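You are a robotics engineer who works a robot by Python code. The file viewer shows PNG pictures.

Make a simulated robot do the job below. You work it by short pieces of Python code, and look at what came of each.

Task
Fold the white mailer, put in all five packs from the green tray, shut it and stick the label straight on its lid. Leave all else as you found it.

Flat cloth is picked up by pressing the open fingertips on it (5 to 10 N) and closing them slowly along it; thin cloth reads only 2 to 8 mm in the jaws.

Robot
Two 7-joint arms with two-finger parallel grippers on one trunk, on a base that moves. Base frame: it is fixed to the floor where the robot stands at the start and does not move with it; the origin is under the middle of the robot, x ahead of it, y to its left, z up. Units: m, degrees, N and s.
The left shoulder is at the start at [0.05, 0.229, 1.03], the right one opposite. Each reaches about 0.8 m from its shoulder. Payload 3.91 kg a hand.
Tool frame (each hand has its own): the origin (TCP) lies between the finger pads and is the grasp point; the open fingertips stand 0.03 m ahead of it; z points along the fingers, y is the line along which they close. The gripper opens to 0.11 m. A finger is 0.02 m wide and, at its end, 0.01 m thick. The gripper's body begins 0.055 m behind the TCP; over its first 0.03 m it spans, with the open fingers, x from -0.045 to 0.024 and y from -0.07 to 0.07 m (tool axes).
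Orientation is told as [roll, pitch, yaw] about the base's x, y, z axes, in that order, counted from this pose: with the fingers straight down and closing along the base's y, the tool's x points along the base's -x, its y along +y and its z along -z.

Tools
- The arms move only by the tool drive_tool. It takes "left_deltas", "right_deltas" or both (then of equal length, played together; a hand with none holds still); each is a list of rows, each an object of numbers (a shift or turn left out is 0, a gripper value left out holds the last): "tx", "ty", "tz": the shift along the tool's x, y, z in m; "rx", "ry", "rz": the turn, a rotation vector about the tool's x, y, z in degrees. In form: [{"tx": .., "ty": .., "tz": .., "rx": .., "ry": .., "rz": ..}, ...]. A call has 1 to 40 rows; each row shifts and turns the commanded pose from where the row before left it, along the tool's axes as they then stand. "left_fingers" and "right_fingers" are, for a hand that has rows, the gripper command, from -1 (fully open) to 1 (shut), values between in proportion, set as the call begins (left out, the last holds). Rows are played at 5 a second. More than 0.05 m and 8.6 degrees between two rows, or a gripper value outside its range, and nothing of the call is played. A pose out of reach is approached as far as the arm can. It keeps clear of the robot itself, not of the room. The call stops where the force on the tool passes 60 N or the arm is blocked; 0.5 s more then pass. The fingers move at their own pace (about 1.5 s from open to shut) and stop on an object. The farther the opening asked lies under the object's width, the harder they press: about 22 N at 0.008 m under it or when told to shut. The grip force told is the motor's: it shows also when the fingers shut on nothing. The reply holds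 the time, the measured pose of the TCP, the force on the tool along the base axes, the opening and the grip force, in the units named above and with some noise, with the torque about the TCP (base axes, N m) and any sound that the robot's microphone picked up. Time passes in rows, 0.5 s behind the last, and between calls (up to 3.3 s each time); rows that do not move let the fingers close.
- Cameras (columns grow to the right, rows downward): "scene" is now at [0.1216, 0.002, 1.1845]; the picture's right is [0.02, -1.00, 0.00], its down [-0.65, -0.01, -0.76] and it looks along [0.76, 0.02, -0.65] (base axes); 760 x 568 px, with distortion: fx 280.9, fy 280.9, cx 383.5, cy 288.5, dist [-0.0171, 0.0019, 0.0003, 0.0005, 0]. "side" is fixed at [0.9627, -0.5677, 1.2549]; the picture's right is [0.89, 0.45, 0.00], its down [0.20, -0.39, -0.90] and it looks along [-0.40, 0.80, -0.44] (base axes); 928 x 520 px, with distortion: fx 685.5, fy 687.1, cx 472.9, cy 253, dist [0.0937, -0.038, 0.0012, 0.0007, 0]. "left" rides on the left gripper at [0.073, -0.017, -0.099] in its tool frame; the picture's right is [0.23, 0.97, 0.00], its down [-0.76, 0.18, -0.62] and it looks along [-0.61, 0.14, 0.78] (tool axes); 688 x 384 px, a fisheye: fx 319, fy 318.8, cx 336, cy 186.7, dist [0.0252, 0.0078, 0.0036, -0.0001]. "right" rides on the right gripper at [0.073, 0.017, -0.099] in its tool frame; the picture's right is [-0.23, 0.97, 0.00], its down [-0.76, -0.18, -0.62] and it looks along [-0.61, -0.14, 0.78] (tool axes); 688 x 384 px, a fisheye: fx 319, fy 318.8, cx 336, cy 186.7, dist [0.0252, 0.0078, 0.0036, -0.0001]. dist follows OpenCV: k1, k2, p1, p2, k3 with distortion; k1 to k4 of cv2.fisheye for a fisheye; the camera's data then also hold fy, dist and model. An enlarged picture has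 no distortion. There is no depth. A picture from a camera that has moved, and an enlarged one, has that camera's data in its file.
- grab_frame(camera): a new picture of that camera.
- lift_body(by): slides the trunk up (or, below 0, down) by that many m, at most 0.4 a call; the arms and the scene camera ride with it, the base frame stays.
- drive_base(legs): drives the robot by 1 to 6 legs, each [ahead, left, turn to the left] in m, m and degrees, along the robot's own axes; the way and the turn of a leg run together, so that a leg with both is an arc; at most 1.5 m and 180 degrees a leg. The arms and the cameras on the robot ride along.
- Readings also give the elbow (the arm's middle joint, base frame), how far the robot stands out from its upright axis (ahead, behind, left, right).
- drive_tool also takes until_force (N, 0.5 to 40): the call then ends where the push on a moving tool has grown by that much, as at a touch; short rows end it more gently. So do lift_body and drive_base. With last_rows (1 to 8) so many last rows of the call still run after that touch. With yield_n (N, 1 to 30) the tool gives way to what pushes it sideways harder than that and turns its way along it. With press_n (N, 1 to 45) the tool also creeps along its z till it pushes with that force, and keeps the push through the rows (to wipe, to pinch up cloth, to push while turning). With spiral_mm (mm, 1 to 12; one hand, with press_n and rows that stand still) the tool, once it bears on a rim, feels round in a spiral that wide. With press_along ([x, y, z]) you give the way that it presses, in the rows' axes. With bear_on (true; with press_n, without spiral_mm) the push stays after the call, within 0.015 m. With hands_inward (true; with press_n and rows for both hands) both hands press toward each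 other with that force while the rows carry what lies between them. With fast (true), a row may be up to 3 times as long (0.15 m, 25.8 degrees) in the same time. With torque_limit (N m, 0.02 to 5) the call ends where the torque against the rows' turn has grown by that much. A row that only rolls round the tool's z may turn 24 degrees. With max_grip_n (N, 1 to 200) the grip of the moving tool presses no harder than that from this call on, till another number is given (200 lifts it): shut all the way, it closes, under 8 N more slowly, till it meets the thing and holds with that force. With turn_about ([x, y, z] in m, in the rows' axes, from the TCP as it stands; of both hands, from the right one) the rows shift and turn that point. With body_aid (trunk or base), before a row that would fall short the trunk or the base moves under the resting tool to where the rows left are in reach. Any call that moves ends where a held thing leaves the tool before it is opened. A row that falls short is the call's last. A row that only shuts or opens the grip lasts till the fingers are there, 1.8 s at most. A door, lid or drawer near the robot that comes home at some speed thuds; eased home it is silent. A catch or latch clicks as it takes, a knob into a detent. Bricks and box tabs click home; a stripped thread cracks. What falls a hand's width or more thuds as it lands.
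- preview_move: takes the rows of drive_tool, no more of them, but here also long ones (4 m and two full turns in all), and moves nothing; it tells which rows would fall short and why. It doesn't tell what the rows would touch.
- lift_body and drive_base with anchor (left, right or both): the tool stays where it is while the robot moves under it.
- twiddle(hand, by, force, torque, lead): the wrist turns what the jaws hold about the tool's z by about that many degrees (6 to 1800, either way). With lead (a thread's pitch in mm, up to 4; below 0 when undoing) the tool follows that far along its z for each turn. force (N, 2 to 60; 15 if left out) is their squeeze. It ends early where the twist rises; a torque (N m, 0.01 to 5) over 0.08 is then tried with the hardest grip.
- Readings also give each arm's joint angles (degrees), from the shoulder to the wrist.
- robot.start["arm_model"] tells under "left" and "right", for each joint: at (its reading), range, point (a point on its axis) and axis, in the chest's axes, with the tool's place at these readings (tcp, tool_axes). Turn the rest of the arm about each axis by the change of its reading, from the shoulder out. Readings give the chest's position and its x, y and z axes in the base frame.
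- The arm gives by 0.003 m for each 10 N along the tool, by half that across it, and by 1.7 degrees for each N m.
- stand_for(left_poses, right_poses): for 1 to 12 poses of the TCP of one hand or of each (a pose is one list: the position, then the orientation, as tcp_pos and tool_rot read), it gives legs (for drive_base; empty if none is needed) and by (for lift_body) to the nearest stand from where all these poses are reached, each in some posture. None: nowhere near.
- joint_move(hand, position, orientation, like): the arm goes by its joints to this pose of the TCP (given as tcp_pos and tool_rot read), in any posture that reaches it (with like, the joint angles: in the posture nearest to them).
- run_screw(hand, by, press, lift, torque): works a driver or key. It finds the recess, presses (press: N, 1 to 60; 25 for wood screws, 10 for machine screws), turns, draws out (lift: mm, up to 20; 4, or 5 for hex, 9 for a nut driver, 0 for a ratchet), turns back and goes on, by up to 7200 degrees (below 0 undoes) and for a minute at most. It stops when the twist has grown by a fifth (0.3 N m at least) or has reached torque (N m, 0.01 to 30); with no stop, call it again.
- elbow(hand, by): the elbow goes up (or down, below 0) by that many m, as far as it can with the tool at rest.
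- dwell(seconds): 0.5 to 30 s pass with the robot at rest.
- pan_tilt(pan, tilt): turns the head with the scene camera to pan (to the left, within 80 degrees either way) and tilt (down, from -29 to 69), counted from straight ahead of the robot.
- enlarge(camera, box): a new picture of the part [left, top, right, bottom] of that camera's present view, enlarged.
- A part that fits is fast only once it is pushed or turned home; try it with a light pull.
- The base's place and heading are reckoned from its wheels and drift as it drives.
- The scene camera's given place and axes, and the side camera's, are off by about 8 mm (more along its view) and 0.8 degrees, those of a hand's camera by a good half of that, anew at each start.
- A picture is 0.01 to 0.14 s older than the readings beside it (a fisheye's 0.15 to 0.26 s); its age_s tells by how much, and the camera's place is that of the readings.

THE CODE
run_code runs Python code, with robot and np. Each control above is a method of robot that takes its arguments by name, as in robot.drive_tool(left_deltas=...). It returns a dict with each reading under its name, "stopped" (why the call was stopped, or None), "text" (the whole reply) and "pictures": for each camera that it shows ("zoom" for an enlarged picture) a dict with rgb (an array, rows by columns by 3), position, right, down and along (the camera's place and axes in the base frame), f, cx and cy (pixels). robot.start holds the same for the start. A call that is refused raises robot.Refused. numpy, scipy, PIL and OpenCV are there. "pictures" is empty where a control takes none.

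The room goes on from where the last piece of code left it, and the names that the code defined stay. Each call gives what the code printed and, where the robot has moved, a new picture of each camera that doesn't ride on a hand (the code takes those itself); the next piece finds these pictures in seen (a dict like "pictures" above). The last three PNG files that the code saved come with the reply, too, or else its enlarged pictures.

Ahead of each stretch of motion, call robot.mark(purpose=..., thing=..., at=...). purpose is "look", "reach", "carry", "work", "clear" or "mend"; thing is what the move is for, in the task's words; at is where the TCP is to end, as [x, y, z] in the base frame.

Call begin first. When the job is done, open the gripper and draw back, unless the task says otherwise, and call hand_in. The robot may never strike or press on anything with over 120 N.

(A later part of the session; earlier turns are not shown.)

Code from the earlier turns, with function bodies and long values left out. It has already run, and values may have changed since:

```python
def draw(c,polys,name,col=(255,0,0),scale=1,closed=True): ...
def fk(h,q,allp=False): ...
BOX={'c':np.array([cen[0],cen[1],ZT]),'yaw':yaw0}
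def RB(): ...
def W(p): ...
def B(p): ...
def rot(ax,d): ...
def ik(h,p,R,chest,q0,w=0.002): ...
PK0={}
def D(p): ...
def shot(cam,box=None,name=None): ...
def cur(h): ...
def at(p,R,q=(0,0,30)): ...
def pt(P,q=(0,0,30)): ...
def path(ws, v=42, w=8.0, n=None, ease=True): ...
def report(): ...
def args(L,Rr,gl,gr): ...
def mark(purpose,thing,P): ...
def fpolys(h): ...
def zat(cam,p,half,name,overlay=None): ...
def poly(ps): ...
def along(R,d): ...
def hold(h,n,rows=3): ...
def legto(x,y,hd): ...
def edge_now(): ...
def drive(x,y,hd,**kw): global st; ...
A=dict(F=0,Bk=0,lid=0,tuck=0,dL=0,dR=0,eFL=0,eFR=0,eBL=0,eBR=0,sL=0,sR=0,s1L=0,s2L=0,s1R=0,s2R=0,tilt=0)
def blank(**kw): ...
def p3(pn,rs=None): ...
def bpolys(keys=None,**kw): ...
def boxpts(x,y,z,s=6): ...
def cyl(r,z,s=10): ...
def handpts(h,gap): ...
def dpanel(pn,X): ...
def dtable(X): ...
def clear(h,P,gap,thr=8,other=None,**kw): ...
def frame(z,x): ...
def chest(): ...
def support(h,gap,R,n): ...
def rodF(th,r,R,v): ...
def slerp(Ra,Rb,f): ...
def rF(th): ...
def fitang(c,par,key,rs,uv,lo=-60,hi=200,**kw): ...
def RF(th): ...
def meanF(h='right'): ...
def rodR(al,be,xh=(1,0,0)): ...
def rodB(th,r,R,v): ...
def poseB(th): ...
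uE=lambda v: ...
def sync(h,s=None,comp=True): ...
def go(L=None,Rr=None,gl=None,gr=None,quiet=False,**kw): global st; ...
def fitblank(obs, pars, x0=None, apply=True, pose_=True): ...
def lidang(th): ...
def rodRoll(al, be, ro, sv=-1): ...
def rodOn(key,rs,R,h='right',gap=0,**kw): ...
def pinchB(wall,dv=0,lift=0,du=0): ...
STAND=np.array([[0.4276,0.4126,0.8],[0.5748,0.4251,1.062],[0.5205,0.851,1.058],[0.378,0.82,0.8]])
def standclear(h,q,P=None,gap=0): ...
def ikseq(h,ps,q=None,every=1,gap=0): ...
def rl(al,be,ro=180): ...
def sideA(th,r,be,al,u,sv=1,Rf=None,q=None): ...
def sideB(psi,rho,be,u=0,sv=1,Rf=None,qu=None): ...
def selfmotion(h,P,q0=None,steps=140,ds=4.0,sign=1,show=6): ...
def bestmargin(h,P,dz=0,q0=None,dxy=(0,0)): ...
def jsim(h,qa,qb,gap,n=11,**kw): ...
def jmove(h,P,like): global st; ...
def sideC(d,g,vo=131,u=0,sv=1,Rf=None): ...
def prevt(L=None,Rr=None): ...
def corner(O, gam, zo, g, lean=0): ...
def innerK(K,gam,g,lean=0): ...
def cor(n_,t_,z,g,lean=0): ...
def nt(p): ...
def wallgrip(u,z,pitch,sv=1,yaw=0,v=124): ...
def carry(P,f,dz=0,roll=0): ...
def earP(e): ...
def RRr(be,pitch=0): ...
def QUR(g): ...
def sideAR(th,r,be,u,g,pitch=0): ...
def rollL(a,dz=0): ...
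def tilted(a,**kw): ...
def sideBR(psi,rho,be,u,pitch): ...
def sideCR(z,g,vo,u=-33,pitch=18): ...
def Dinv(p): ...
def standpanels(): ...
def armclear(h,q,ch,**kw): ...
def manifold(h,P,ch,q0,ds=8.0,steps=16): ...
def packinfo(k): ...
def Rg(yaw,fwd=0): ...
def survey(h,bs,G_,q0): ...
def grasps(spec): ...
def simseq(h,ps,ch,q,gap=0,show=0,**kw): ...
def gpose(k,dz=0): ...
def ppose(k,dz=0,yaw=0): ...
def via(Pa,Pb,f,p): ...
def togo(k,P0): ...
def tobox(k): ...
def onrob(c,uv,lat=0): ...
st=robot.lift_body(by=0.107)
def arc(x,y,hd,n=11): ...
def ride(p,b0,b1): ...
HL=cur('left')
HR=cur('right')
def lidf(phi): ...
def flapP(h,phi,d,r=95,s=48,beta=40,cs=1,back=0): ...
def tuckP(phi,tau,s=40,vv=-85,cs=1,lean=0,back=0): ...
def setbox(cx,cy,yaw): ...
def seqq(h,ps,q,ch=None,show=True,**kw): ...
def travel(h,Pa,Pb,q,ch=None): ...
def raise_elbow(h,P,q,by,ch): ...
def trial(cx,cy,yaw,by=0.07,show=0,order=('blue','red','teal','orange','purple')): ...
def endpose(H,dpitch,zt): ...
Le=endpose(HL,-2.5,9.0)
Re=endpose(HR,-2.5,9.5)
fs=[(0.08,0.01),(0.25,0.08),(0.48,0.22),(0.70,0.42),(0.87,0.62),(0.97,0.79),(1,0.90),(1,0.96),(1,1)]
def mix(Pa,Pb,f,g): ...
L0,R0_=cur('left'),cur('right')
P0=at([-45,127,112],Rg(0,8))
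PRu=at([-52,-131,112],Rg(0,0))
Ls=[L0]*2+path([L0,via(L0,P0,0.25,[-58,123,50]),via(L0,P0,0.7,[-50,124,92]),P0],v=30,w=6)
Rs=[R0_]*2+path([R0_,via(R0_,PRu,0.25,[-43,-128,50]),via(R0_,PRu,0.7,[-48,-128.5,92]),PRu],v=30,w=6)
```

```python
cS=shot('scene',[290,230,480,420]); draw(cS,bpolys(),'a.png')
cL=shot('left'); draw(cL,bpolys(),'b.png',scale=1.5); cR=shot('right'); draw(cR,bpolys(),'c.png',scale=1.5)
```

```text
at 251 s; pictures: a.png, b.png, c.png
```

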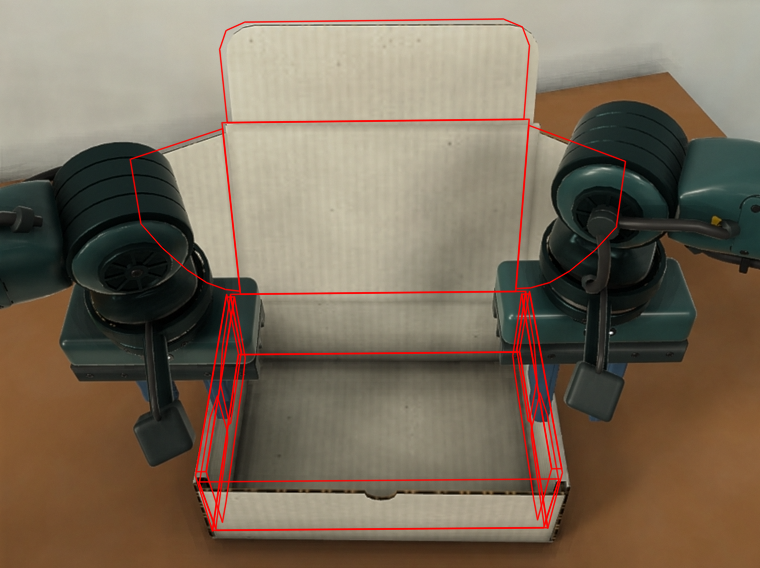

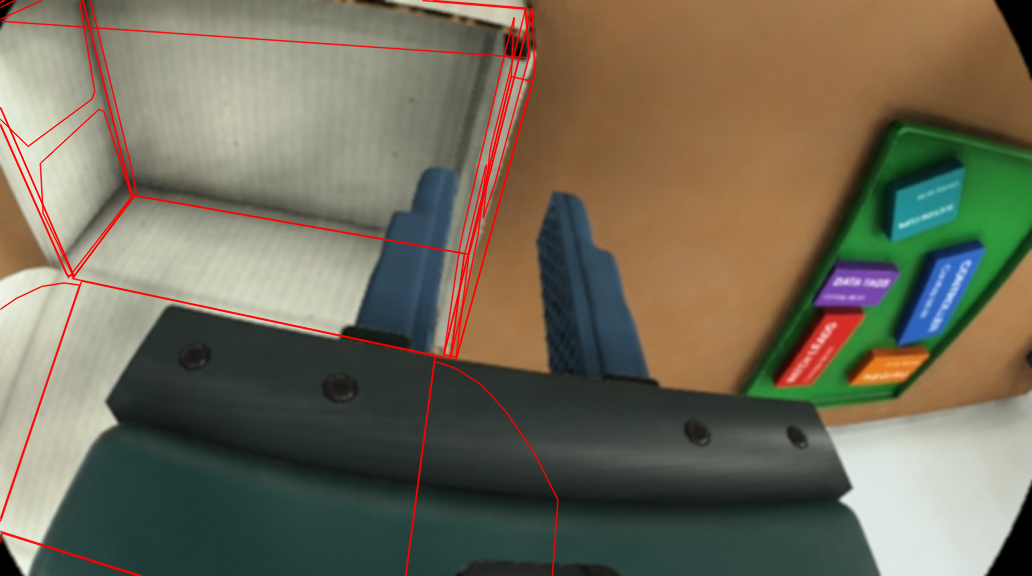

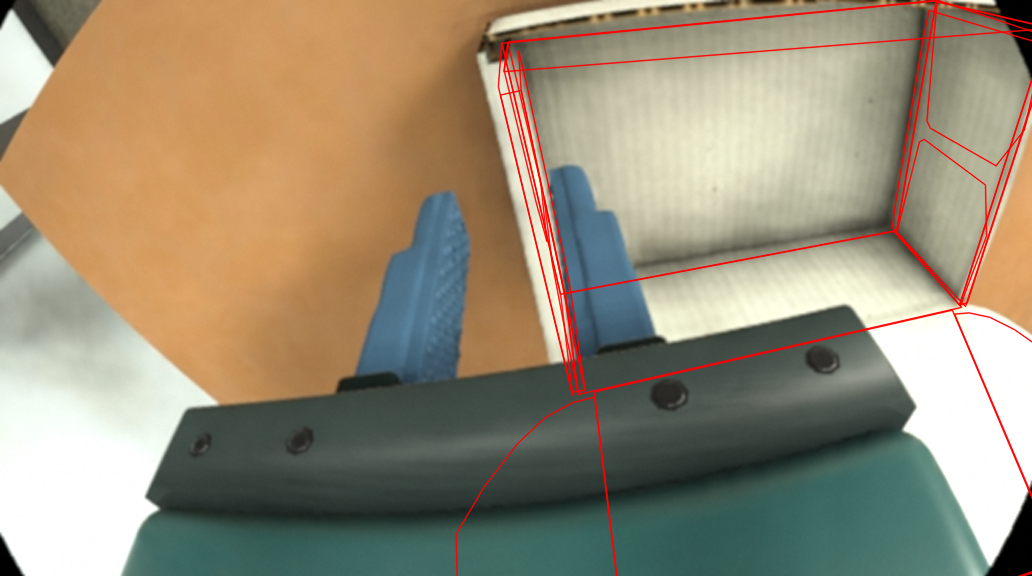

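```python
cS=shot('scene',[315,335,455,425],'a.png')
cD=shot('side',[280,230,680,520],'b.png')
cT=shot('side',[480,90,760,300],'c.png')
```

```text
at 251 s; pictures: a.png, b.png, c.png
```

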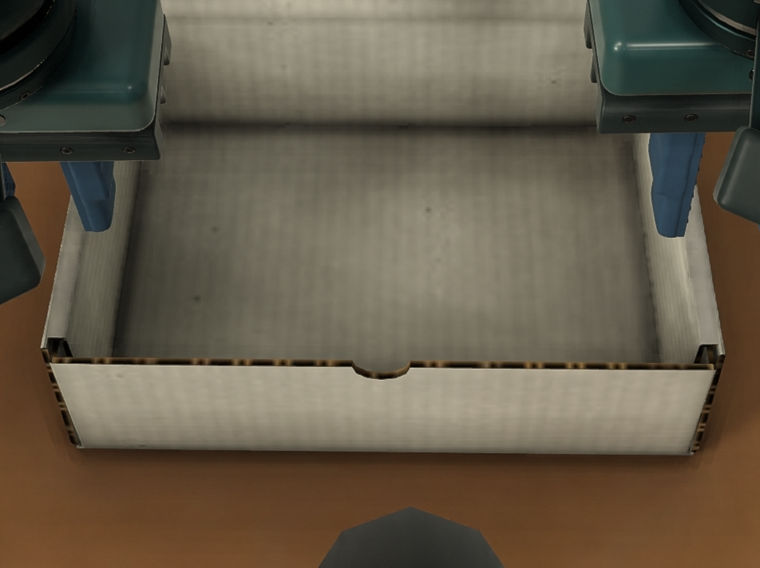

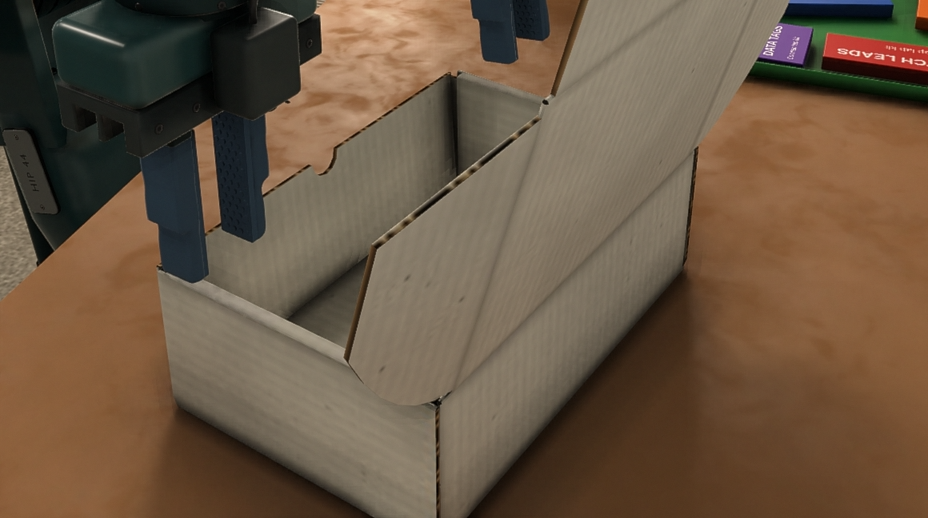

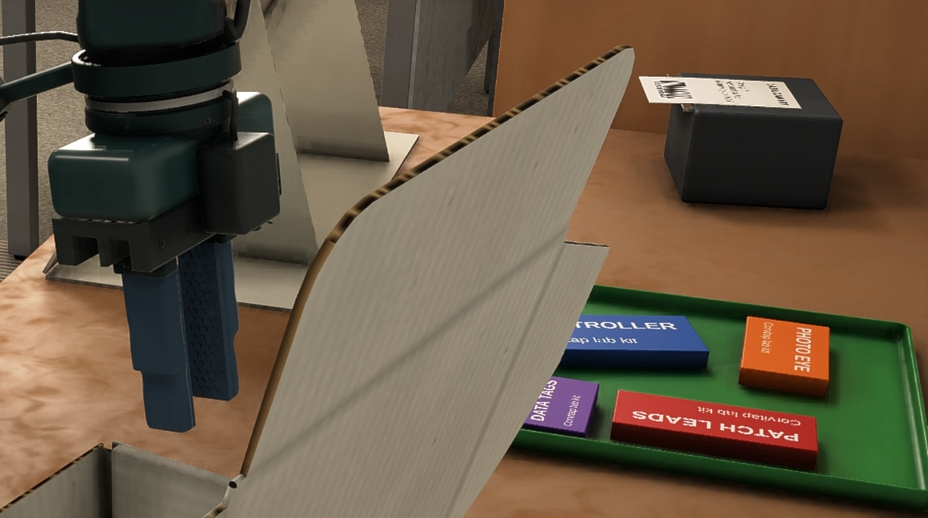

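```python
obs=[(cS,'F',(82.5,124.5),(50,360)),(cS,'F',(82.5,-124.5),(716,367)),(cS,'F',(0,124.5),(79,445)),(cS,'F',(0,-124.5),(692,452))]
fitblank(obs,['F'])
print(BOX)
fp=fpolys('left')+fpolys('right')
draw(cS,bpolys(['base','F','sL','sR','inL','inR'])+fp,'a.png'); draw(cD,bpolys(['base','F','sL','sR','Bk','dR','lid'])+fp,'b.png'); draw(cR,bpolys(['base','F','sL','sR','Bk','inL','inR']),'c.png',scale=1.5)
```

```text
[-8.3 -3.6 -1.1] {'F': 86.1} res mm [ 1.2  0.2 -0.8  0.1  2.9  0.5 -3.3  0.5]
{'c': array([ 0.7164, -0.0776,  0.7998]), 'yaw': np.float64(-8.120369312611295)}
at 251 s; pictures: a.png, b.png, c.png
```

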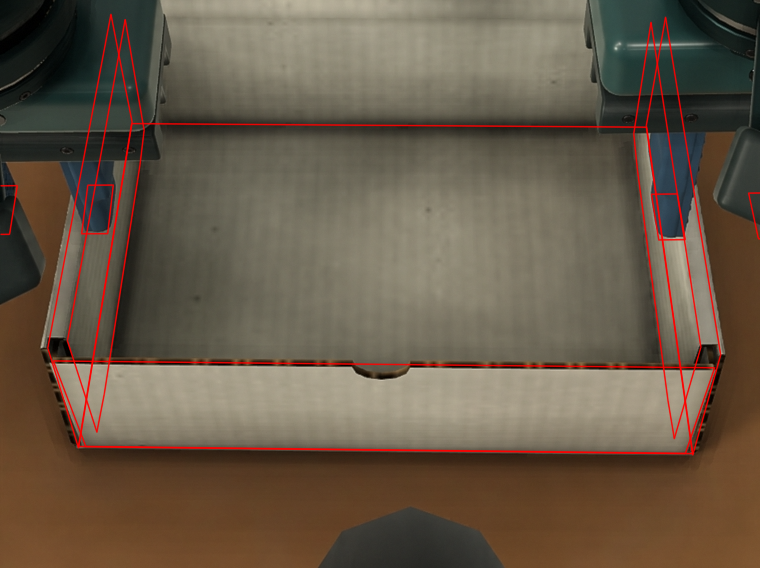

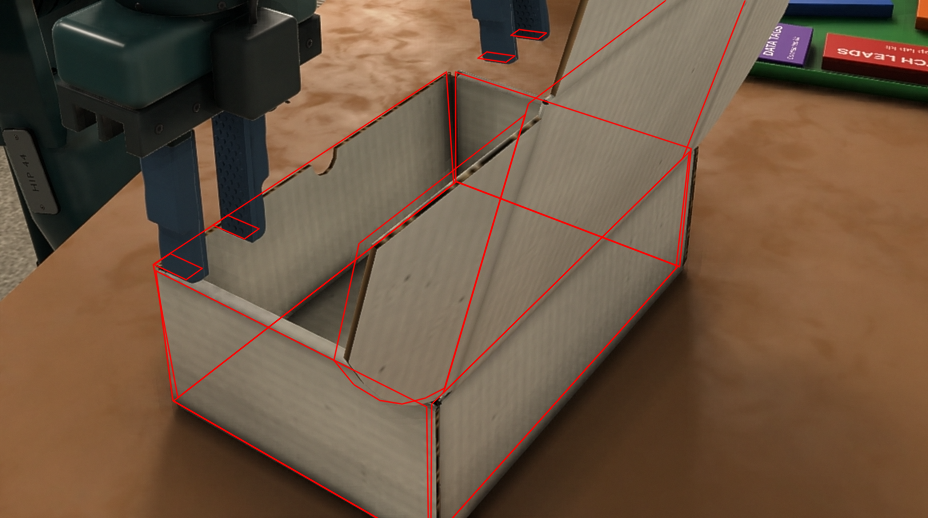

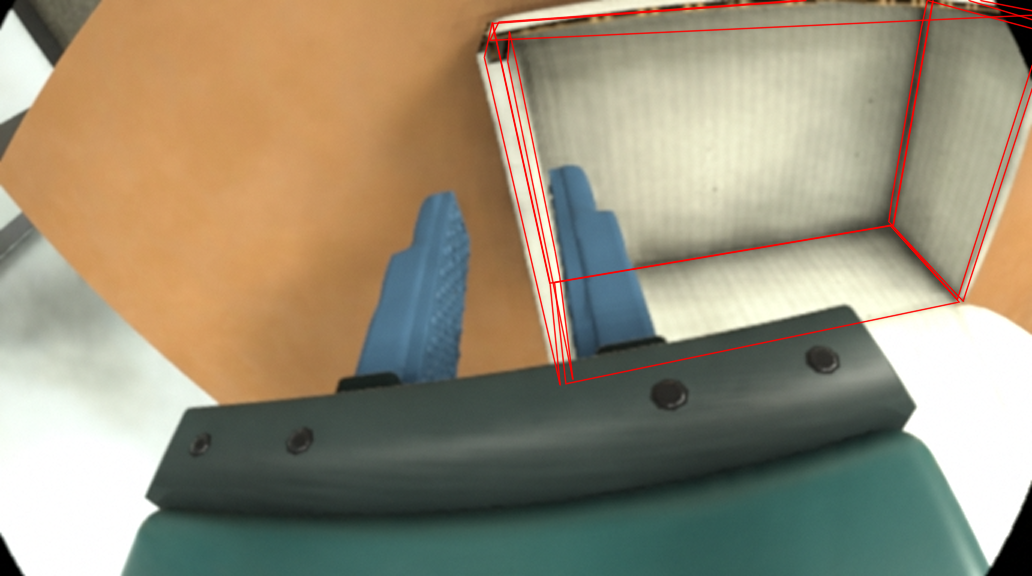

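```python
sync('left');sync('right')
A['dR']=6
```

```text
at 251 s; pictures: none, as the robot has not moved
```

```python
qR=np.array(st['right_joint angles']); ch=chest()
def jcheck(h,qa,qb,gap,n=21,other=None,**kw):
    cp,cR=chest(); T=[]; dmin=1e9; bl=blank(**kw); H=np.concatenate(list(handpts(h,gap).values()))
    for f in np.linspace(0,1,n):
        q=np.array(qa)*(1-f)+np.array(qb)*f; t,Rt=fk(h,q); P=(B(cR@t+cp),RB().T@cR@Rt); T.append(P[0]); X=H@P[1].T+P[0]
        d=min(min(dpanel(pn,X).min() for k,pn in bl.items() if k in('lid','dL','dR','tuck','F','sR','sL','Bk')),dtable(X).min())
        if f>0.04: dmin=min(dmin,d)
    T=np.array(T); e=T[-1]-T[0]; s=np.clip((T-T[0])@e/(e@e),0,1); dev=np.linalg.norm(T-T[0]-np.outer(s,e),axis=1).max()
    return round(dmin),round(dev),round(min(T[0,2],T[-1,2])-T[:,2].min())
Rt0=tuckP(104,0,cs=1)[1]
for tip,Rr_ in(([20,-260,240],Rt0),([-20,-300,240],Rt0),([-60,-300,220],Rt0),([-60,-330,200],rot('u',-30)@Rt0),([-30,-330,200],rot('u',-45)@Rt0),([-100,-350,180],rot('u',-45)@Rt0)):
    P=at(tip,Rr_)
    for seed in([45,25,-35,75,125,-80,50],[30,30,-20,90,125,-80,50],[60,40,-60,90,125,-80,70]):
        q,e=ik('right',W(P[0]),RB()@P[1],ch,np.array(seed,float)); print(tip,np.round(q).astype(int),round(e*1000),jcheck('right',qR,q,28))
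```

```text
[20, -260, 240] [ 38  45 -35  56 144 -93  95] 0 (0, 237, 15)
[20, -260, 240] [ 35  41 -25  56 137 -96  98] 0 (0, 251, 5)
[20, -260, 240] [ 44  49 -51  56 156 -90  89] 0 (0, 217, 28)
[-20, -300, 240] [ 31  53 -33  61 149 -95  93] 0 (0, 237, 30)
[-20, -300, 240] [ 28  49 -23  61 142 -98  97] 0 (0, 251, 21)
[-20, -300, 240] [ 40  58 -53  61 161 -92  86] 0 (0, 216, 46)
[-60, -300, 220] [ 22  58 -33  69 153 -92  88] 0 (0, 220, 58)
[-60, -300, 220] [ 18  53 -21  69 146 -94  93] 0 (0, 236, 47)
[-60, -300, 220] [ 32  63 -52  69 164 -89  81] 0 (0, 204, 70)
[-60, -330, 200] [ 30  70 -40  81 135 -80  97] 0 (13, 218, 5)
[-60, -330, 200] [ 21  65 -25  81 127 -85 101] 0 (7, 233, 0)
[-60, -330, 200] [ 47  74 -64  81 144 -76  91] 0 (13, 207, 7)
[-30, -330, 200] [ 39  67 -42  83 117 -82 109] 0 (1, 238, 0)
[-30, -330, 200] [ 32  62 -28  83 110 -87 112] 0 (13, 252, 0)
[-30, -330, 200] [ 55  71 -65  83 126 -75 105] 0 (0, 224, 0)
[-100, -350, 180] [ 29  82 -46  94 128 -71 100] 0 (27, 200, 0)
[-100, -350, 180] [ 13  78 -27  94 123 -74 103] 0 (27, 205, 0)
[-100, -350, 180] [ 49  83 -69  94 132 -68  98] 0 (27, 200, 0)
at 251 s; pictures: none, as the robot has not moved
```

```python
def Pq(h,q,ch=None):
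    cp,cR=ch or chest(); t,Rt=fk(h,np.array(q,float)); return (B(cR@t+cp),RB().T@cR@Rt)
res=[]
for j1 in(-10,10,30):
  for j2 in(25,45,65):
    for j3 in(10,-15,-40):
      for j4 in(95,115):
        for j6 in(-15,-40):
          q=np.array([j1,j2,j3,j4,125,j6,70.]); P=Pq('right',q); r=jcheck('right',qR,q,28,n=11); res.append((r,q,np.round(pt(P))))
res=[x for x in res if x[0][1]<185 and x[0][2]<40]
res.sort(key=lambda x:-x[0][0])
for x in res[:25]: print(x[0],x[1].astype(int),x[2])
```

```text
(74, 175, 0) [ 30  65  10 115 125 -40  70] [ -23. -268.  631.]
(72, 179, 0) [ 30  65  10 115 125 -15  70] [ -12. -324.  707.]
(67, 172, 0) [ 30  25 -15 115 125 -40  70] [-34. -59. 530.]
(63, 172, 0) [ 30  45 -15 115 125 -40  70] [  -8. -118.  486.]
(62, 184, 0) [ 10  65  10 115 125 -40  70] [   8. -268.  483.]
(60, 165, 0) [ 10  25 -15 115 125 -40  70] [-37. -59. 391.]
(60, 168, 0) [ 30  65 -15 115 125 -40  70] [   7. -192.  462.]
(59, 148, 0) [ 30  25 -40 115 125 -15  70] [-30.  42. 446.]
(59, 180, 0) [ 30  65 -15 115 125 -15  70] [  55. -236.  531.]
(58, 110, 0) [ 30  25 -40 115 125 -40  70] [-117.   65.  416.]
(57, 170, 0) [-10  25 -15 115 125 -40  70] [-87. -59. 261.]
(55, 118, 0) [ 10  25 -40 115 125 -15  70] [-62.  42. 310.]
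(55, 125, 0) [ 10  25 -40 115 125 -40  70] [-154.   65.  311.]
(55, 177, 0) [ 10  45 -15 115 125 -40  70] [ -27. -119.  340.]
(54, 166, 0) [ 30  45 -40 115 125 -15  70] [ 12. -49. 376.]
(53, 155, 0) [-10  25 -40 115 125 -15  70] [-138.   41.  193.]
(53, 113, 0) [ 30  45 -40 115 125 -40  70] [-71. -22. 337.]
(52, 152, 0) [-10  25 -40 115 125 -40  70] [-225.   64.  226.]
(51, 180, 0) [ 10  65 -15 115 125 -40  70] [ -22. -193.  313.]
(50, 153, 0) [ 10  45 -40 115 125 -15  70] [-47. -49. 230.]
(49, 155, 0) [ 10  45 -40 115 125 -40  70] [-138.  -23.  222.]
(49, 181, 0) [ 30  65 -40 115 125 -15  70] [  35. -163.  337.]
(49, 155, 0) [ 30  65 -40 115 125 -40  70] [ -42. -135.  290.]
(38, 158, 0) [-10  65 -15  95 125 -15  70] [  17. -386.  114.]
(30, 183, 0) [-10  65 -40 115 125 -15  70] [-158. -165.   69.]
at 251 s; pictures: none, as the robot has not moved
```

```python
rng=np.random.default_rng(0); res=[]
for i in range(6000):
    q=np.array([rng.uniform(-15,40),rng.uniform(35,85),rng.uniform(-45,15),rng.uniform(75,120),rng.uniform(60,140),rng.uniform(-65,-20),rng.uniform(40,120)]); t=pt(Pq('right',q))
    if t[1]<-250 and 160<t[2]<330 and -90<t[0]<40: res.append((q,t))
print(len(res)); res=[(jcheck('right',qR,q,28,n=11),q,t) for q,t in res[:200]]
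res=[x for x in res if x[0][1]<185 and x[0][2]<30]; res.sort(key=lambda x:-x[0][0])
for x in res[:15]: print(x[0],x[1].astype(int),np.round(x[2]),np.round(Pq('right',x[1])[1][:,2],2))
```

```text
502
(50, 176, 0) [ -4  76   6 117 111 -48  86] [ -29. -275.  316.] [ 0.49  0.69 -0.53]
(50, 178, 0) [  5  81  -2 106 123 -58  70] [ -23. -322.  321.] [ 0.39  0.7  -0.59]
(49, 163, 0) [  0  84  -2 107 138 -56 111] [ -49. -291.  319.] [ 0.3   0.82 -0.49]
(48, 180, 0) [ 19  81 -18 117  99 -45  89] [  -5. -282.  310.] [ 0.54  0.56 -0.63]
(47, 182, 0) [  0  83   8 112  75 -59  89] [  19. -437.  315.] [ 0.65  0.08 -0.76]
(47, 173, 0) [ 29  82 -36 106 137 -35  80] [  18. -287.  314.] [ 0.54  0.74 -0.39]
(47, 179, 0) [ 32  79 -40 106 136 -29  83] [  39. -280.  311.] [ 0.6   0.72 -0.34]
(47, 179, 0) [ 19  80 -23 106 131 -54  47] [ -33. -278.  297.] [ 0.31  0.8  -0.52]
(46, 167, 0) [ -2  80   1  95 137 -50  87] [  19. -381.  321.] [ 0.57  0.7  -0.42]
(46, 171, 0) [ 14  79 -16 116 108 -31  77] [  20. -273.  330.] [ 0.64  0.64 -0.43]
(46, 184, 0) [ 11  72 -23 106 132 -40 108] [ -10. -253.  256.] [ 0.44  0.81 -0.38]
(46, 175, 0) [ 11  80 -11  96 128 -47  60] [  35. -377.  316.] [ 0.6   0.64 -0.48]
(46, 177, 0) [ -1  77   0 101 125 -47 111] [  12. -349.  292.] [ 0.56  0.68 -0.48]
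(46, 183, 0) [  2  75  -2 103 114 -42  73] [  36. -353.  301.] [ 0.65  0.6  -0.48]
(45, 183, 0) [ 20  75 -27  96 137 -45  69] [  26. -312.  277.] [ 0.5   0.77 -0.39]
at 251 s; pictures: none, as the robot has not moved
```

```python
qpark=np.array([16,74,-20,103,126,-48,88.]); Ppark=Pq('right',qpark); print(jcheck('right',qR,qpark,28),np.round(pt(Ppark)),np.round(Ppark[1][:,2],2))
jsim('right',qR,qpark,28)
for lean in(0,20):
    print('lean',lean); ps=[tuckP(104,0,lean=lean,back=60),tuckP(104,0,lean=lean),tuckP(95,30,lean=lean),tuckP(85,60,lean=lean),tuckP(75,85,lean=lean),tuckP(65,108,lean=lean),tuckP(77,58,lean=lean),tuckP(77,58,lean=lean,back=60)]
    q=travel('right',Ppark,ps[0],qpark); o=seqq('right',ps,q)
    fl=[flapP('right',77,0,back=50),flapP('right',77,0),flapP('right',77,30),flapP('right',77,60),flapP('right',75,93),flapP('right',62,93),flapP('right',48,93)]
    q=travel('right',ps[-1],fl[0],o[-1]); print(' flap'); seqq('right',fl,q)
```

```text
(31, 187, 0) [   7. -288.  280.] [ 0.45  0.77 -0.46]
0.0 tip [ -43. -129.  114.] elbow [-179. -394.  368.] stand  []
0.1 tip [-90. -63. 140.] elbow [-198. -413.  353.] stand  []
0.2 tip [-93. -18. 209.] elbow [-219. -431.  342.] stand  []
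0.3 tip [-52. -13. 289.] elbow [-242. -448.  335.] stand  []
0.4 tip [ 16. -55. 347.] elbow [-264. -464.  331.] stand  []
0.5 tip [  83. -128.  367.] elbow [-287. -479.  331.] stand  []
0.6 tip [ 125. -210.  348.] elbow [-310. -493.  335.] stand  []
0.7 tip [ 133. -274.  307.] elbow [-331. -506.  343.] stand  []
0.8 tip [ 109. -306.  269.] elbow [-350. -517.  354.] stand  []
0.9 tip [  63. -307.  256.] elbow [-368. -526.  368.] stand  []
1.0 tip [   7. -288.  280.] elbow [-382. -534.  385.] stand  []
lean 0
    [ 60  21 -37  26 132 -93  95] err 0 mg 22 stand  elbow [ 0.31 -0.33 -0.13] wrist [ 0.61 -0.36 -0.19]
    [ 57  18 -38  35 131 -85  98] err 0 mg 30 stand  elbow [ 0.31 -0.31 -0.15] wrist [ 0.61 -0.3  -0.19]
    [ 44  25 -30  61 127 -78  69] err 0 mg 37 stand  elbow [ 0.26 -0.35 -0.2 ] wrist [ 0.56 -0.3  -0.19]
    [ 32  26 -23  74 122 -76  32] err 0 mg 39 stand  elbow [ 0.21 -0.36 -0.23] wrist [ 0.51 -0.3  -0.21]
    [ 24  24 -18  79 118 -78  -4] err 0 mg 37 stand  elbow [ 0.18 -0.35 -0.25] wrist [ 0.48 -0.3  -0.24]
    [ 19  22 -15  79 114 -80 -40] err 0 mg 35 stand  elbow [ 0.16 -0.34 -0.27] wrist [ 0.46 -0.3  -0.27]
    [ 27  28 -23  80 123 -74  26] err 0 mg 41 stand  elbow [ 0.19 -0.37 -0.24] wrist [ 0.49 -0.3  -0.22]
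    [ 27  33 -20  77 127 -81  24] err 0 mg 34 stand  elbow [ 0.19 -0.39 -0.23] wrist [ 0.49 -0.36 -0.22]
 flap
    [ 46  48 -41  89  92 -73 111] err 0 mg 42 stand  elbow [ 0.22 -0.45 -0.14] wrist [ 0.49 -0.33 -0.09]
    [ 45  42 -44  86  88 -69 111] err 0 mg 46 stand  elbow [ 0.23 -0.43 -0.16] wrist [ 0.5  -0.3  -0.13]
    [ 25  45 -33 108  62 -55 151] err 0 mg 21 stand  elbow [ 0.16 -0.44 -0.2 ] wrist [ 0.41 -0.27 -0.15]
    [  4  16 -15 121  19 -68 172] err 0 mg 0 stand  elbow [ 0.09 -0.31 -0.3 ] wrist [ 0.34 -0.2  -0.16]
    [ -9 -23  -9 121 -18 -58 172] err 22 mg 0 stand  elbow [ 0.03 -0.11 -0.28] wrist [ 0.31 -0.12 -0.18]
    [-20 -23  -9 119 -16 -31 172] err 15 mg 0 stand  elbow [-0.03 -0.11 -0.27] wrist [ 0.27 -0.12 -0.24]
    [-25 -23  -6 108 -13  -2 172] err 5 mg 0 stand  elbow [-0.05 -0.11 -0.27] wrist [ 0.24 -0.11 -0.32]
lean 20
    [ 69  22 -44  30 119 -94 104] err 0 mg 21 stand  elbow [ 0.33 -0.33 -0.09] wrist [ 0.63 -0.34 -0.1 ]
    [ 65  19 -45  37 118 -87 107] err 0 mg 28 stand  elbow [ 0.33 -0.32 -0.11] wrist [ 0.63 -0.29 -0.12]
    [ 44  33 -35  80 110 -65  89] err 0 mg 50 stand  elbow [ 0.25 -0.39 -0.18] wrist [ 0.52 -0.29 -0.12]
    [ 22  34 -23  97 107 -52  49] err 0 mg 47 stand  elbow [ 0.17 -0.39 -0.24] wrist [ 0.44 -0.29 -0.18]
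    [  8  23 -12  96 112 -56  -1] err 0 mg 46 stand  elbow [ 0.11 -0.35 -0.28] wrist [ 0.4  -0.29 -0.25]
    [  7  13  -5  83 118 -72 -46] err 0 mg 36 stand  elbow [ 0.11 -0.3  -0.3 ] wrist [ 0.41 -0.29 -0.32]
    [ 13  26 -13 102 100 -58  44] err 0 mg 42 stand  elbow [ 0.13 -0.36 -0.27] wrist [ 0.41 -0.29 -0.19]
    [  8  32  -5 104 107 -63  41] err 0 mg 40 stand  elbow [ 0.11 -0.39 -0.26] wrist [ 0.39 -0.34 -0.19]
 flap
    [ 39  40 -26  89  83 -83 110] err 0 mg 32 stand  elbow [ 0.22 -0.42 -0.18] wrist [ 0.49 -0.33 -0.09]
    [ 38  35 -30  86  79 -79 109] err 0 mg 36 stand  elbow [ 0.22 -0.4  -0.19] wrist [ 0.5  -0.3  -0.13]
    [ 18  33 -18 108  56 -67 143] err 0 mg 29 stand  elbow [ 0.15 -0.39 -0.25] wrist [ 0.41 -0.27 -0.15]
    [  4  15 -15 121  18 -68 171] err 0 mg 1 stand  elbow [ 0.09 -0.3  -0.3 ] wrist [ 0.34 -0.2  -0.16]
    [ -9 -23  -9 121 -18 -58 172] err 22 mg 0 stand  elbow [ 0.03 -0.11 -0.28] wrist [ 0.31 -0.12 -0.18]
    [-20 -23  -9 119 -16 -31 172] err 15 mg 0 stand  elbow [-0.03 -0.11 -0.27] wrist [ 0.27 -0.12 -0.24]
    [-25 -23  -6 108 -13  -2 172] err 5 mg 0 stand  elbow [-0.05 -0.11 -0.27] wrist [ 0.24 -0.11 -0.32]
at 251 s; pictures: none, as the robot has not moved
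```

```python
qpark=np.array([12,78,-16,110,122,-42,88.]); Ppark=Pq('right',qpark); r=jcheck('right',qR,qpark,28); print(r,np.round(pt(Ppark)),np.round(Ppark[1][:,2],2))
assert r[0]>35 and r[1]<185
mark('clear','white mailer',Ppark); jmove('right',Ppark,qpark)
```

```text
(31, 178, 0) [   1. -279.  298.] [ 0.5   0.73 -0.47]
Traceback (most recent call last):
  File "code186", line 2, in <module>
    assert r[0]>35 and r[1]<185
           ^^^^^^^^^^^^^^^^^^^^
AssertionError
at 251 s; pictures: none, as the robot has not moved
```

```python
print(jcheck('right',qR,qpark,28,n=11))
mark('clear','white mailer',Ppark); jmove('right',Ppark,qpark)
```

```text
(47, 178, 0)
t 256.5 stopped: None
left tcp [-45.4 129.7 143. ] tip [-41.1 129.9 113.3] err [-0.3  0.2 -0.5] 0.0 F [ 0.8 -0.7  1.1] M [-0.02 -0.    0.01] gap 0.0277 grip 0.2 q [ 61  38 -81 107  58 -85  68]
right tcp [ -13.4 -300.8  312.6] tip [   1.5 -279.   298.3] err [ 1.  0. -0.] 0.4 F [-0.1  1.2  0.3] M [ 0.02 -0.04  0.  ] gap 0.0276 grip 0.0 q [ 12  78 -16 110 122 -42  88]
   | stops so far: 2, the hardest at 79 N
at 256 s; pictures: scene, side
```

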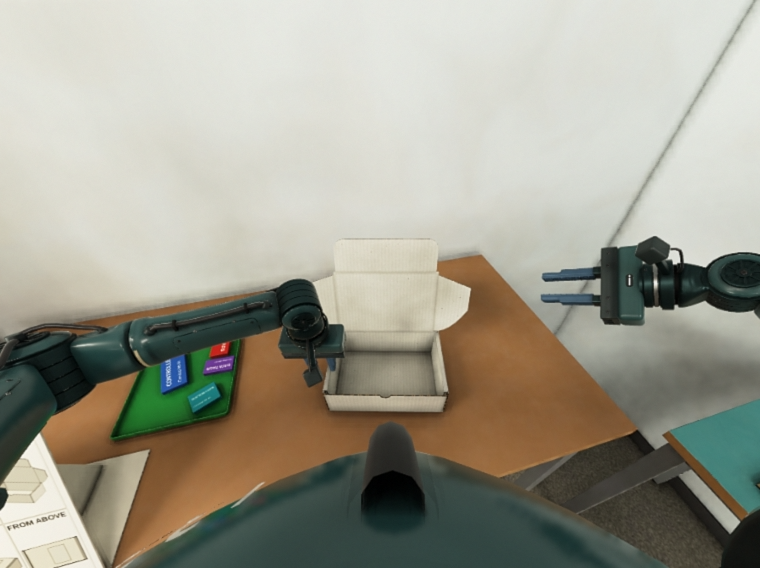

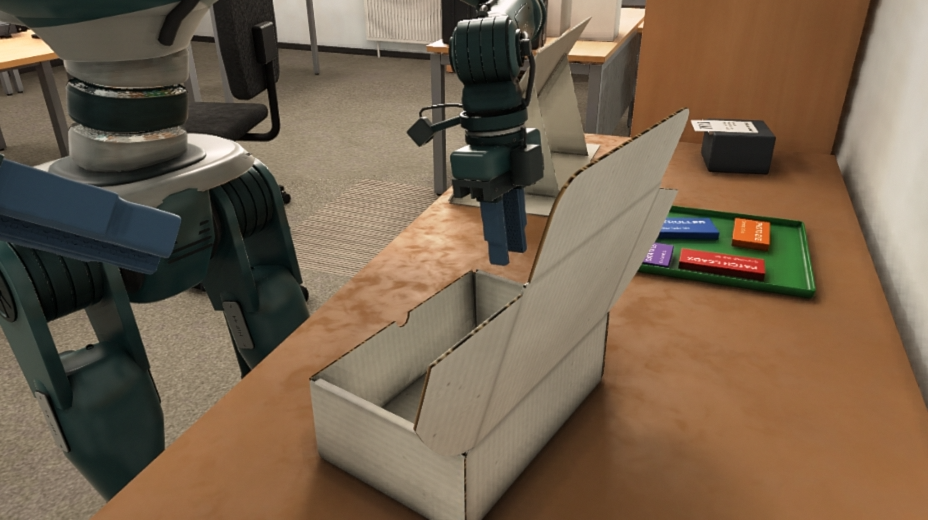

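```python
qL=np.array(st['left_joint angles']); ch=chest()
def posture(h,P,seed,j,val):
    M=manifold(h,P,chest(),seed,ds=2,steps=60); return min(M,key=lambda x:abs(x[j]-val))
Pb=gpose('blue',48); qb=posture('left',Pb,[66,47,-105,40,111,-59,14],2,-120); print(np.round(qb),np.round(pt(Pb)))
jsim('left',qL,qb,28)
for f in np.linspace(0,1,11): print(armclear('left',qL+(qb-qL)*f,ch),end=' ')
print(); q=simseq('left',path([Pb,gpose('blue')]),ch,qb,gap=68)
q=simseq('left',path(tobox('blue')),ch,q,gap=55,show=1)
P0=ppose('blue',110-pt(ppose('blue'))[2]); q=simseq('left',path([ppose('blue'),P0]),ch,q)
for k in('red','teal','orange','purple'):
    print(k); q=simseq('left',path(togo(k,P0)),ch,q,gap=65); q=simseq('left',path(tobox(k)),ch,q,gap=50); P0=ppose(k,110-pt(ppose(k))[2]); q=simseq('left',path([ppose(k),P0]),ch,q)
```

```text
[  79.   52. -121.   44.  116.  -59.   18.] [ 10. 540.  52.]
0.0 tip [-41. 130. 112.] elbow [-208.  397.  350.] stand 59 []
0.1 tip [-38. 160.  88.] elbow [-209.  403.  357.] stand 61 ['f-/eFL 11', 'f-/sL 7', 'f-/stL 8', 'f-/inL 14']
0.2 tip [-36. 192.  68.] elbow [-210.  410.  365.] stand 63 []
0.3 tip [-32. 227.  52.] elbow [-212.  416.  373.] stand 67 []
0.4 tip [-28. 264.  39.] elbow [-214.  422.  380.] stand 70 []
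0.5 tip [-22. 303.  31.] elbow [-217.  428.  387.] stand 70 []
0.6 tip [-16. 345.  26.] elbow [-220.  434.  395.] stand 67 ['f-/table 23', 'f+/table 25']
0.7 tip [ -9. 389.  26.] elbow [-224.  440.  401.] stand 64 ['f-/table 23', 'f+/table 24']
0.8 tip [ -2. 436.  29.] elbow [-228.  445.  408.] stand 62 []
0.9 tip [  5. 487.  38.] elbow [-233.  451.  415.] stand 62 []
1.0 tip [ 10. 540.  52.] elbow [-238.  457.  421.] stand 66 []
(59, 165, 286) (61, 141, 264) (63, 116, 244) (67, 95, 226) (71, 91, 213) (73, 107, 203) (71, 139, 198) (68, 180, 199) (66, 227, 204) (68, 276, 214) (72, 326, 228) 
  end [  69   46 -117   31  121  -57   12] err 0.0 margin 28 stand 40 box 317 table 181
    0 [ 10 540  26] [  74   49 -119   38  118  -57   15] [  0  28  54 321 202]
    1 [  9 524  58] [  81   54 -121   50  113  -58   20] [  0  26  76 312 234]
    2 [  7 486  68] [  86   56 -123   61  107  -57   27] [  0  24  87 280 244]
    3 [  6 447  75] [  89   56 -125   70  103  -57   34] [  0  22  94 247 251]
    4 [  4 408  82] [  91   55 -125   76  100  -57   39] [  0  22 104 216 258]
    5 [  3 369  89] [  93   53 -126   82   98  -57   44] [  0  21 117 189 265]
    6 [  2 330  96] [  94   50 -126   86   96  -58   49] [  0  21 131 164 272]
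    7 [  1 291 102] [  95   47 -125   89   95  -58   53] [  0  22 146 144 278]
    8 [  0 252 107] [  95   43 -125   91   94  -59   57] [  0  22 161 130 283]
    9 [  0 212 110] [  95   38 -124   91   94  -59   60] [  0  23 175 122 286]
    10 [  0 173 110] [  95   33 -123   91   94  -60   63] [  0  24 186 107 286]
    11 [  2 133 110] [  94   27 -121   89   95  -60   64] [  0  26 200  93 286]
    12 [  5  94 110] [  93   21 -120   85   95  -61   65] [  0  27 215  89 286]
    13 [  8  64 102] [  91   16 -119   81   96  -62   63] [  0  28 225  84 278]
    14 [ 8 64 63] [  86   14 -121   77   94  -58   62] [  0  26 216  75 239]
    15 [ 8 64 23] [  81   12 -122   71   92  -55   61] [  0  25 209  65 199]
    16 [ 8 64  6] [  79   11 -122   68   92  -54   60] [  0  25 207  61 181]
  end [  79   11 -122   68   92  -54   60] err 0.0 margin 21 stand 54 box 61 table 181
  end [  92   16 -119   82   96  -62   63] err 0.0 margin 25 stand 209 box 66 table 201
red
  end [  67   27 -109   13  116  -55   -2] err 0.1 margin 11 stand 91 box 92 table 180
  end [  77    3 -120   69   79  -54   74] err 0.0 margin 23 stand 92 box 91 table 181
  end [  89    8 -115   82   84  -62   76] err 0.0 margin 27 stand 234 box 95 table 200
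teal
  end [  82   60 -128   81   93  -45  -27] err 0.0 margin 19 stand 32 box 115 table 180
  end [  73  -10 -119   48   94  -60   61] err 0.0 margin 13 stand 35 box 69 table 181
  end [  87   -4 -114   64   98  -67   67] err 0.0 margin 14 stand 276 box 73 table 201
orange
  end [  60   38 -100   12  126  -36  -24] err 0.2 margin 10 stand 26 box 98 table 161
  end [  71   15 -113   85   41  -60   93] err 0.1 margin 26 stand 32 box 91 table 174
  end [  80   19 -109   97   49  -68   91] err 0.0 margin 35 stand 169 box 107 table 190
purple
  end [  74   46 -115   55  103  -54  -68] err 0.0 margin 26 stand 63 box 165 table 180
  end [  78    5 -118   72   86  -59   71] err 0.0 margin 28 stand 72 box 99 table 193
  end [  88    9 -113   83   91  -66   74] err 0.0 margin 29 stand 229 box 103 table 210
at 256 s; pictures: none, as the robot has not moved
```

```python
Pb=gpose('blue',45); mark('reach','blue pack',Pb)
st=robot.elbow(hand='left',by=0.085); report()
qL=np.array(st['left_joint angles']); ch=chest(); P0=cur('left')
ws=[P0,via(P0,Pb,0.25,[-30,215,108]),via(P0,Pb,0.7,[-5,410,80]),Pb]; ps=path(ws,v=45)
q=simseq('left',ps,ch,qL,gap=68,show=2); print(st['left_elbow'])
```

```text
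t 257.7 stopped: None
left tcp [-45.6 130.6 141.6] tip [-41.2 130.8 111.9] err [-0.5  1.  -1.9] 0.0 F [ 0.4  0.3 -0.3] M [-0.01 -0.02 -0.02] gap 0.0277 grip 0.1 q [  83   37 -108  107   69  -69   76]
right tcp [ -13.1 -300.8  312.6] tip [   1.8 -279.1  298.3] err [ 1.3 -0.  -0. ] 0.2 F [ 0.4  0.1 -0.6] M [ 0.02  0.01 -0.01] gap 0.0276 grip 0.1 q [ 12  78 -16 110 122 -42  88]
   | stops so far: 2, the hardest at 79 N
    0 [-38 153 113] [  83   40 -108  107   70  -68   75] [  0  37 128 163 287]
    2 [-27 236 106] [  83   51 -108  103   74  -66   68] [  0  39 115 160 281]
    4 [-17 318  95] [  82   58 -108   96   79  -63   58] [  0  39  97 175 271]
    6 [ -6 400  82] [  80   61 -107   83   86  -62   46] [  0  40  79 218 258]
    8 [  4 481  65] [  76   60 -105   65   95  -61   33] [  0  42  66 277 241]
    10 [ 10 540  49] [  71   54 -102   43  103  -63   20] [  0  41  56 325 226]
  end [  71   54 -102   43  103  -63   20] err 0.0 margin 37 stand 56 box 160 table 226
[0.5942, 0.3359, 1.2313]
at 258 s; pictures: scene, side
```

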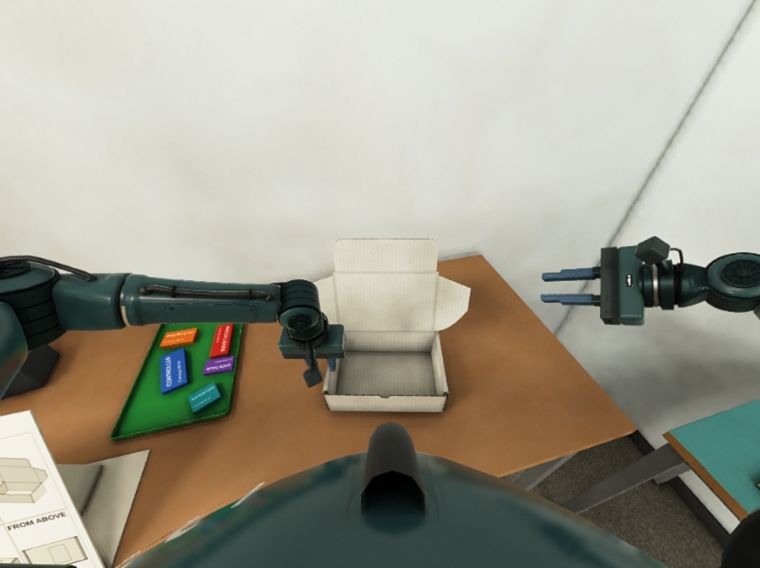

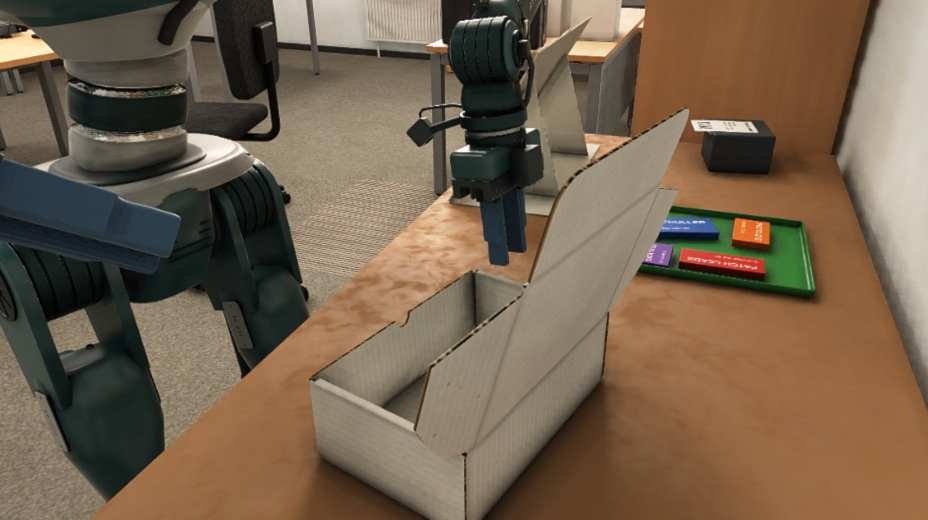

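```python
c=shot('scene',[130,315,260,425]); draw(c,[D(PK0[k]) for k in PK0],'a.png')
c2=shot('scene',[0,380,200,568]); draw(c2,[D(STAND)],'b.png')
c3=shot('side',[430,0,700,230]); draw(c3,[D(STAND)],'c.png')
```

```text
at 258 s; pictures: a.png, b.png, c.png
```

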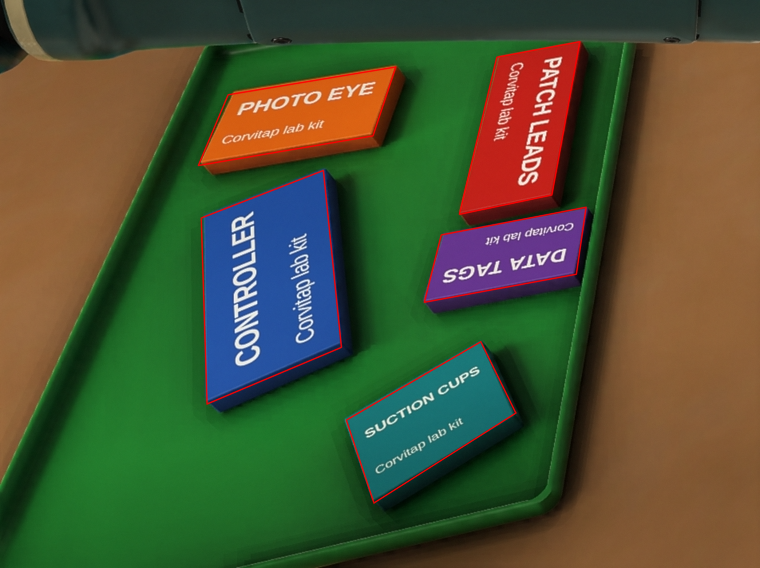

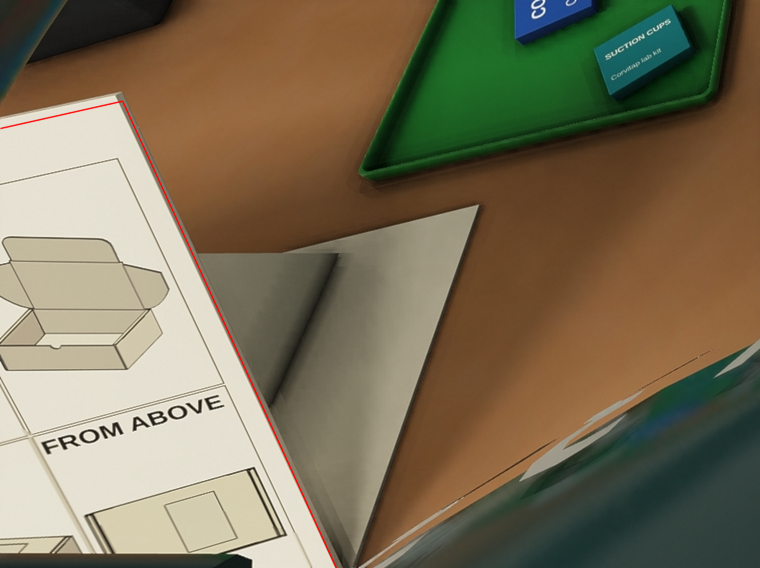

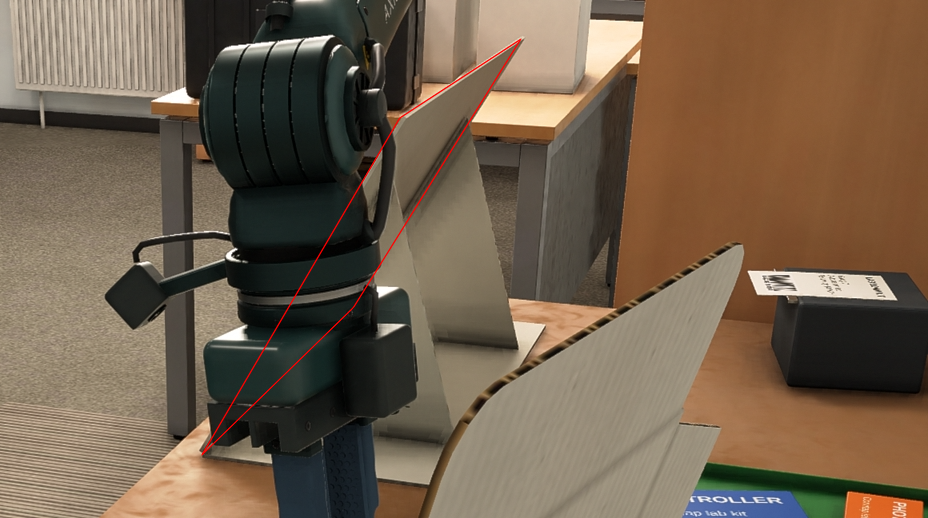

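```python
for P in ps: 
    r=clear('left',P,70,thr=12)
    if r: print(np.round(pt(P)),r)
prevt(ps); go(ps,None,70); print(st['left_elbow'],st['chest position'],armclear('left',np.array(st['left_joint angles']),chest()))
cL=shot('left'); draw(cL,[D(PK0[k]) for k in PK0]+fpolys('left'),'a.png',scale=1.5)
```

```text
preview: every row is in reach
t 260.4 stopped: None
left tcp [  9.1 539.6  76.5] tip [  9.  539.5  46.5] err [-1.1 -0.2 -3. ] 0.3 F [ 0.3 -0.1  0. ] M [ 0.01 -0.01 -0.01] gap 0.0702 grip 0.0 q [  71   54 -101   43  102  -64   20]
right tcp [ -13.1 -300.8  312.9] tip [   1.8 -279.1  298.6] err [ 1.3 -0.   0.3] 0.2 F [ 0.4 -0.6  0.4] M [-0.01 -0.01 -0.01] gap 0.0276 grip 0.0 q [ 12  78 -16 110 122 -42  88]
   | left joints allow a turn about the tool's z of: [190.0, -150.0]
   | stops so far: 2, the hardest at 79 N
[0.5348, 0.4132, 1.1958] [0.2393, -0.0197, 1.2677] (53, 326, 224)
at 260 s; pictures: scene, side, a.png
```

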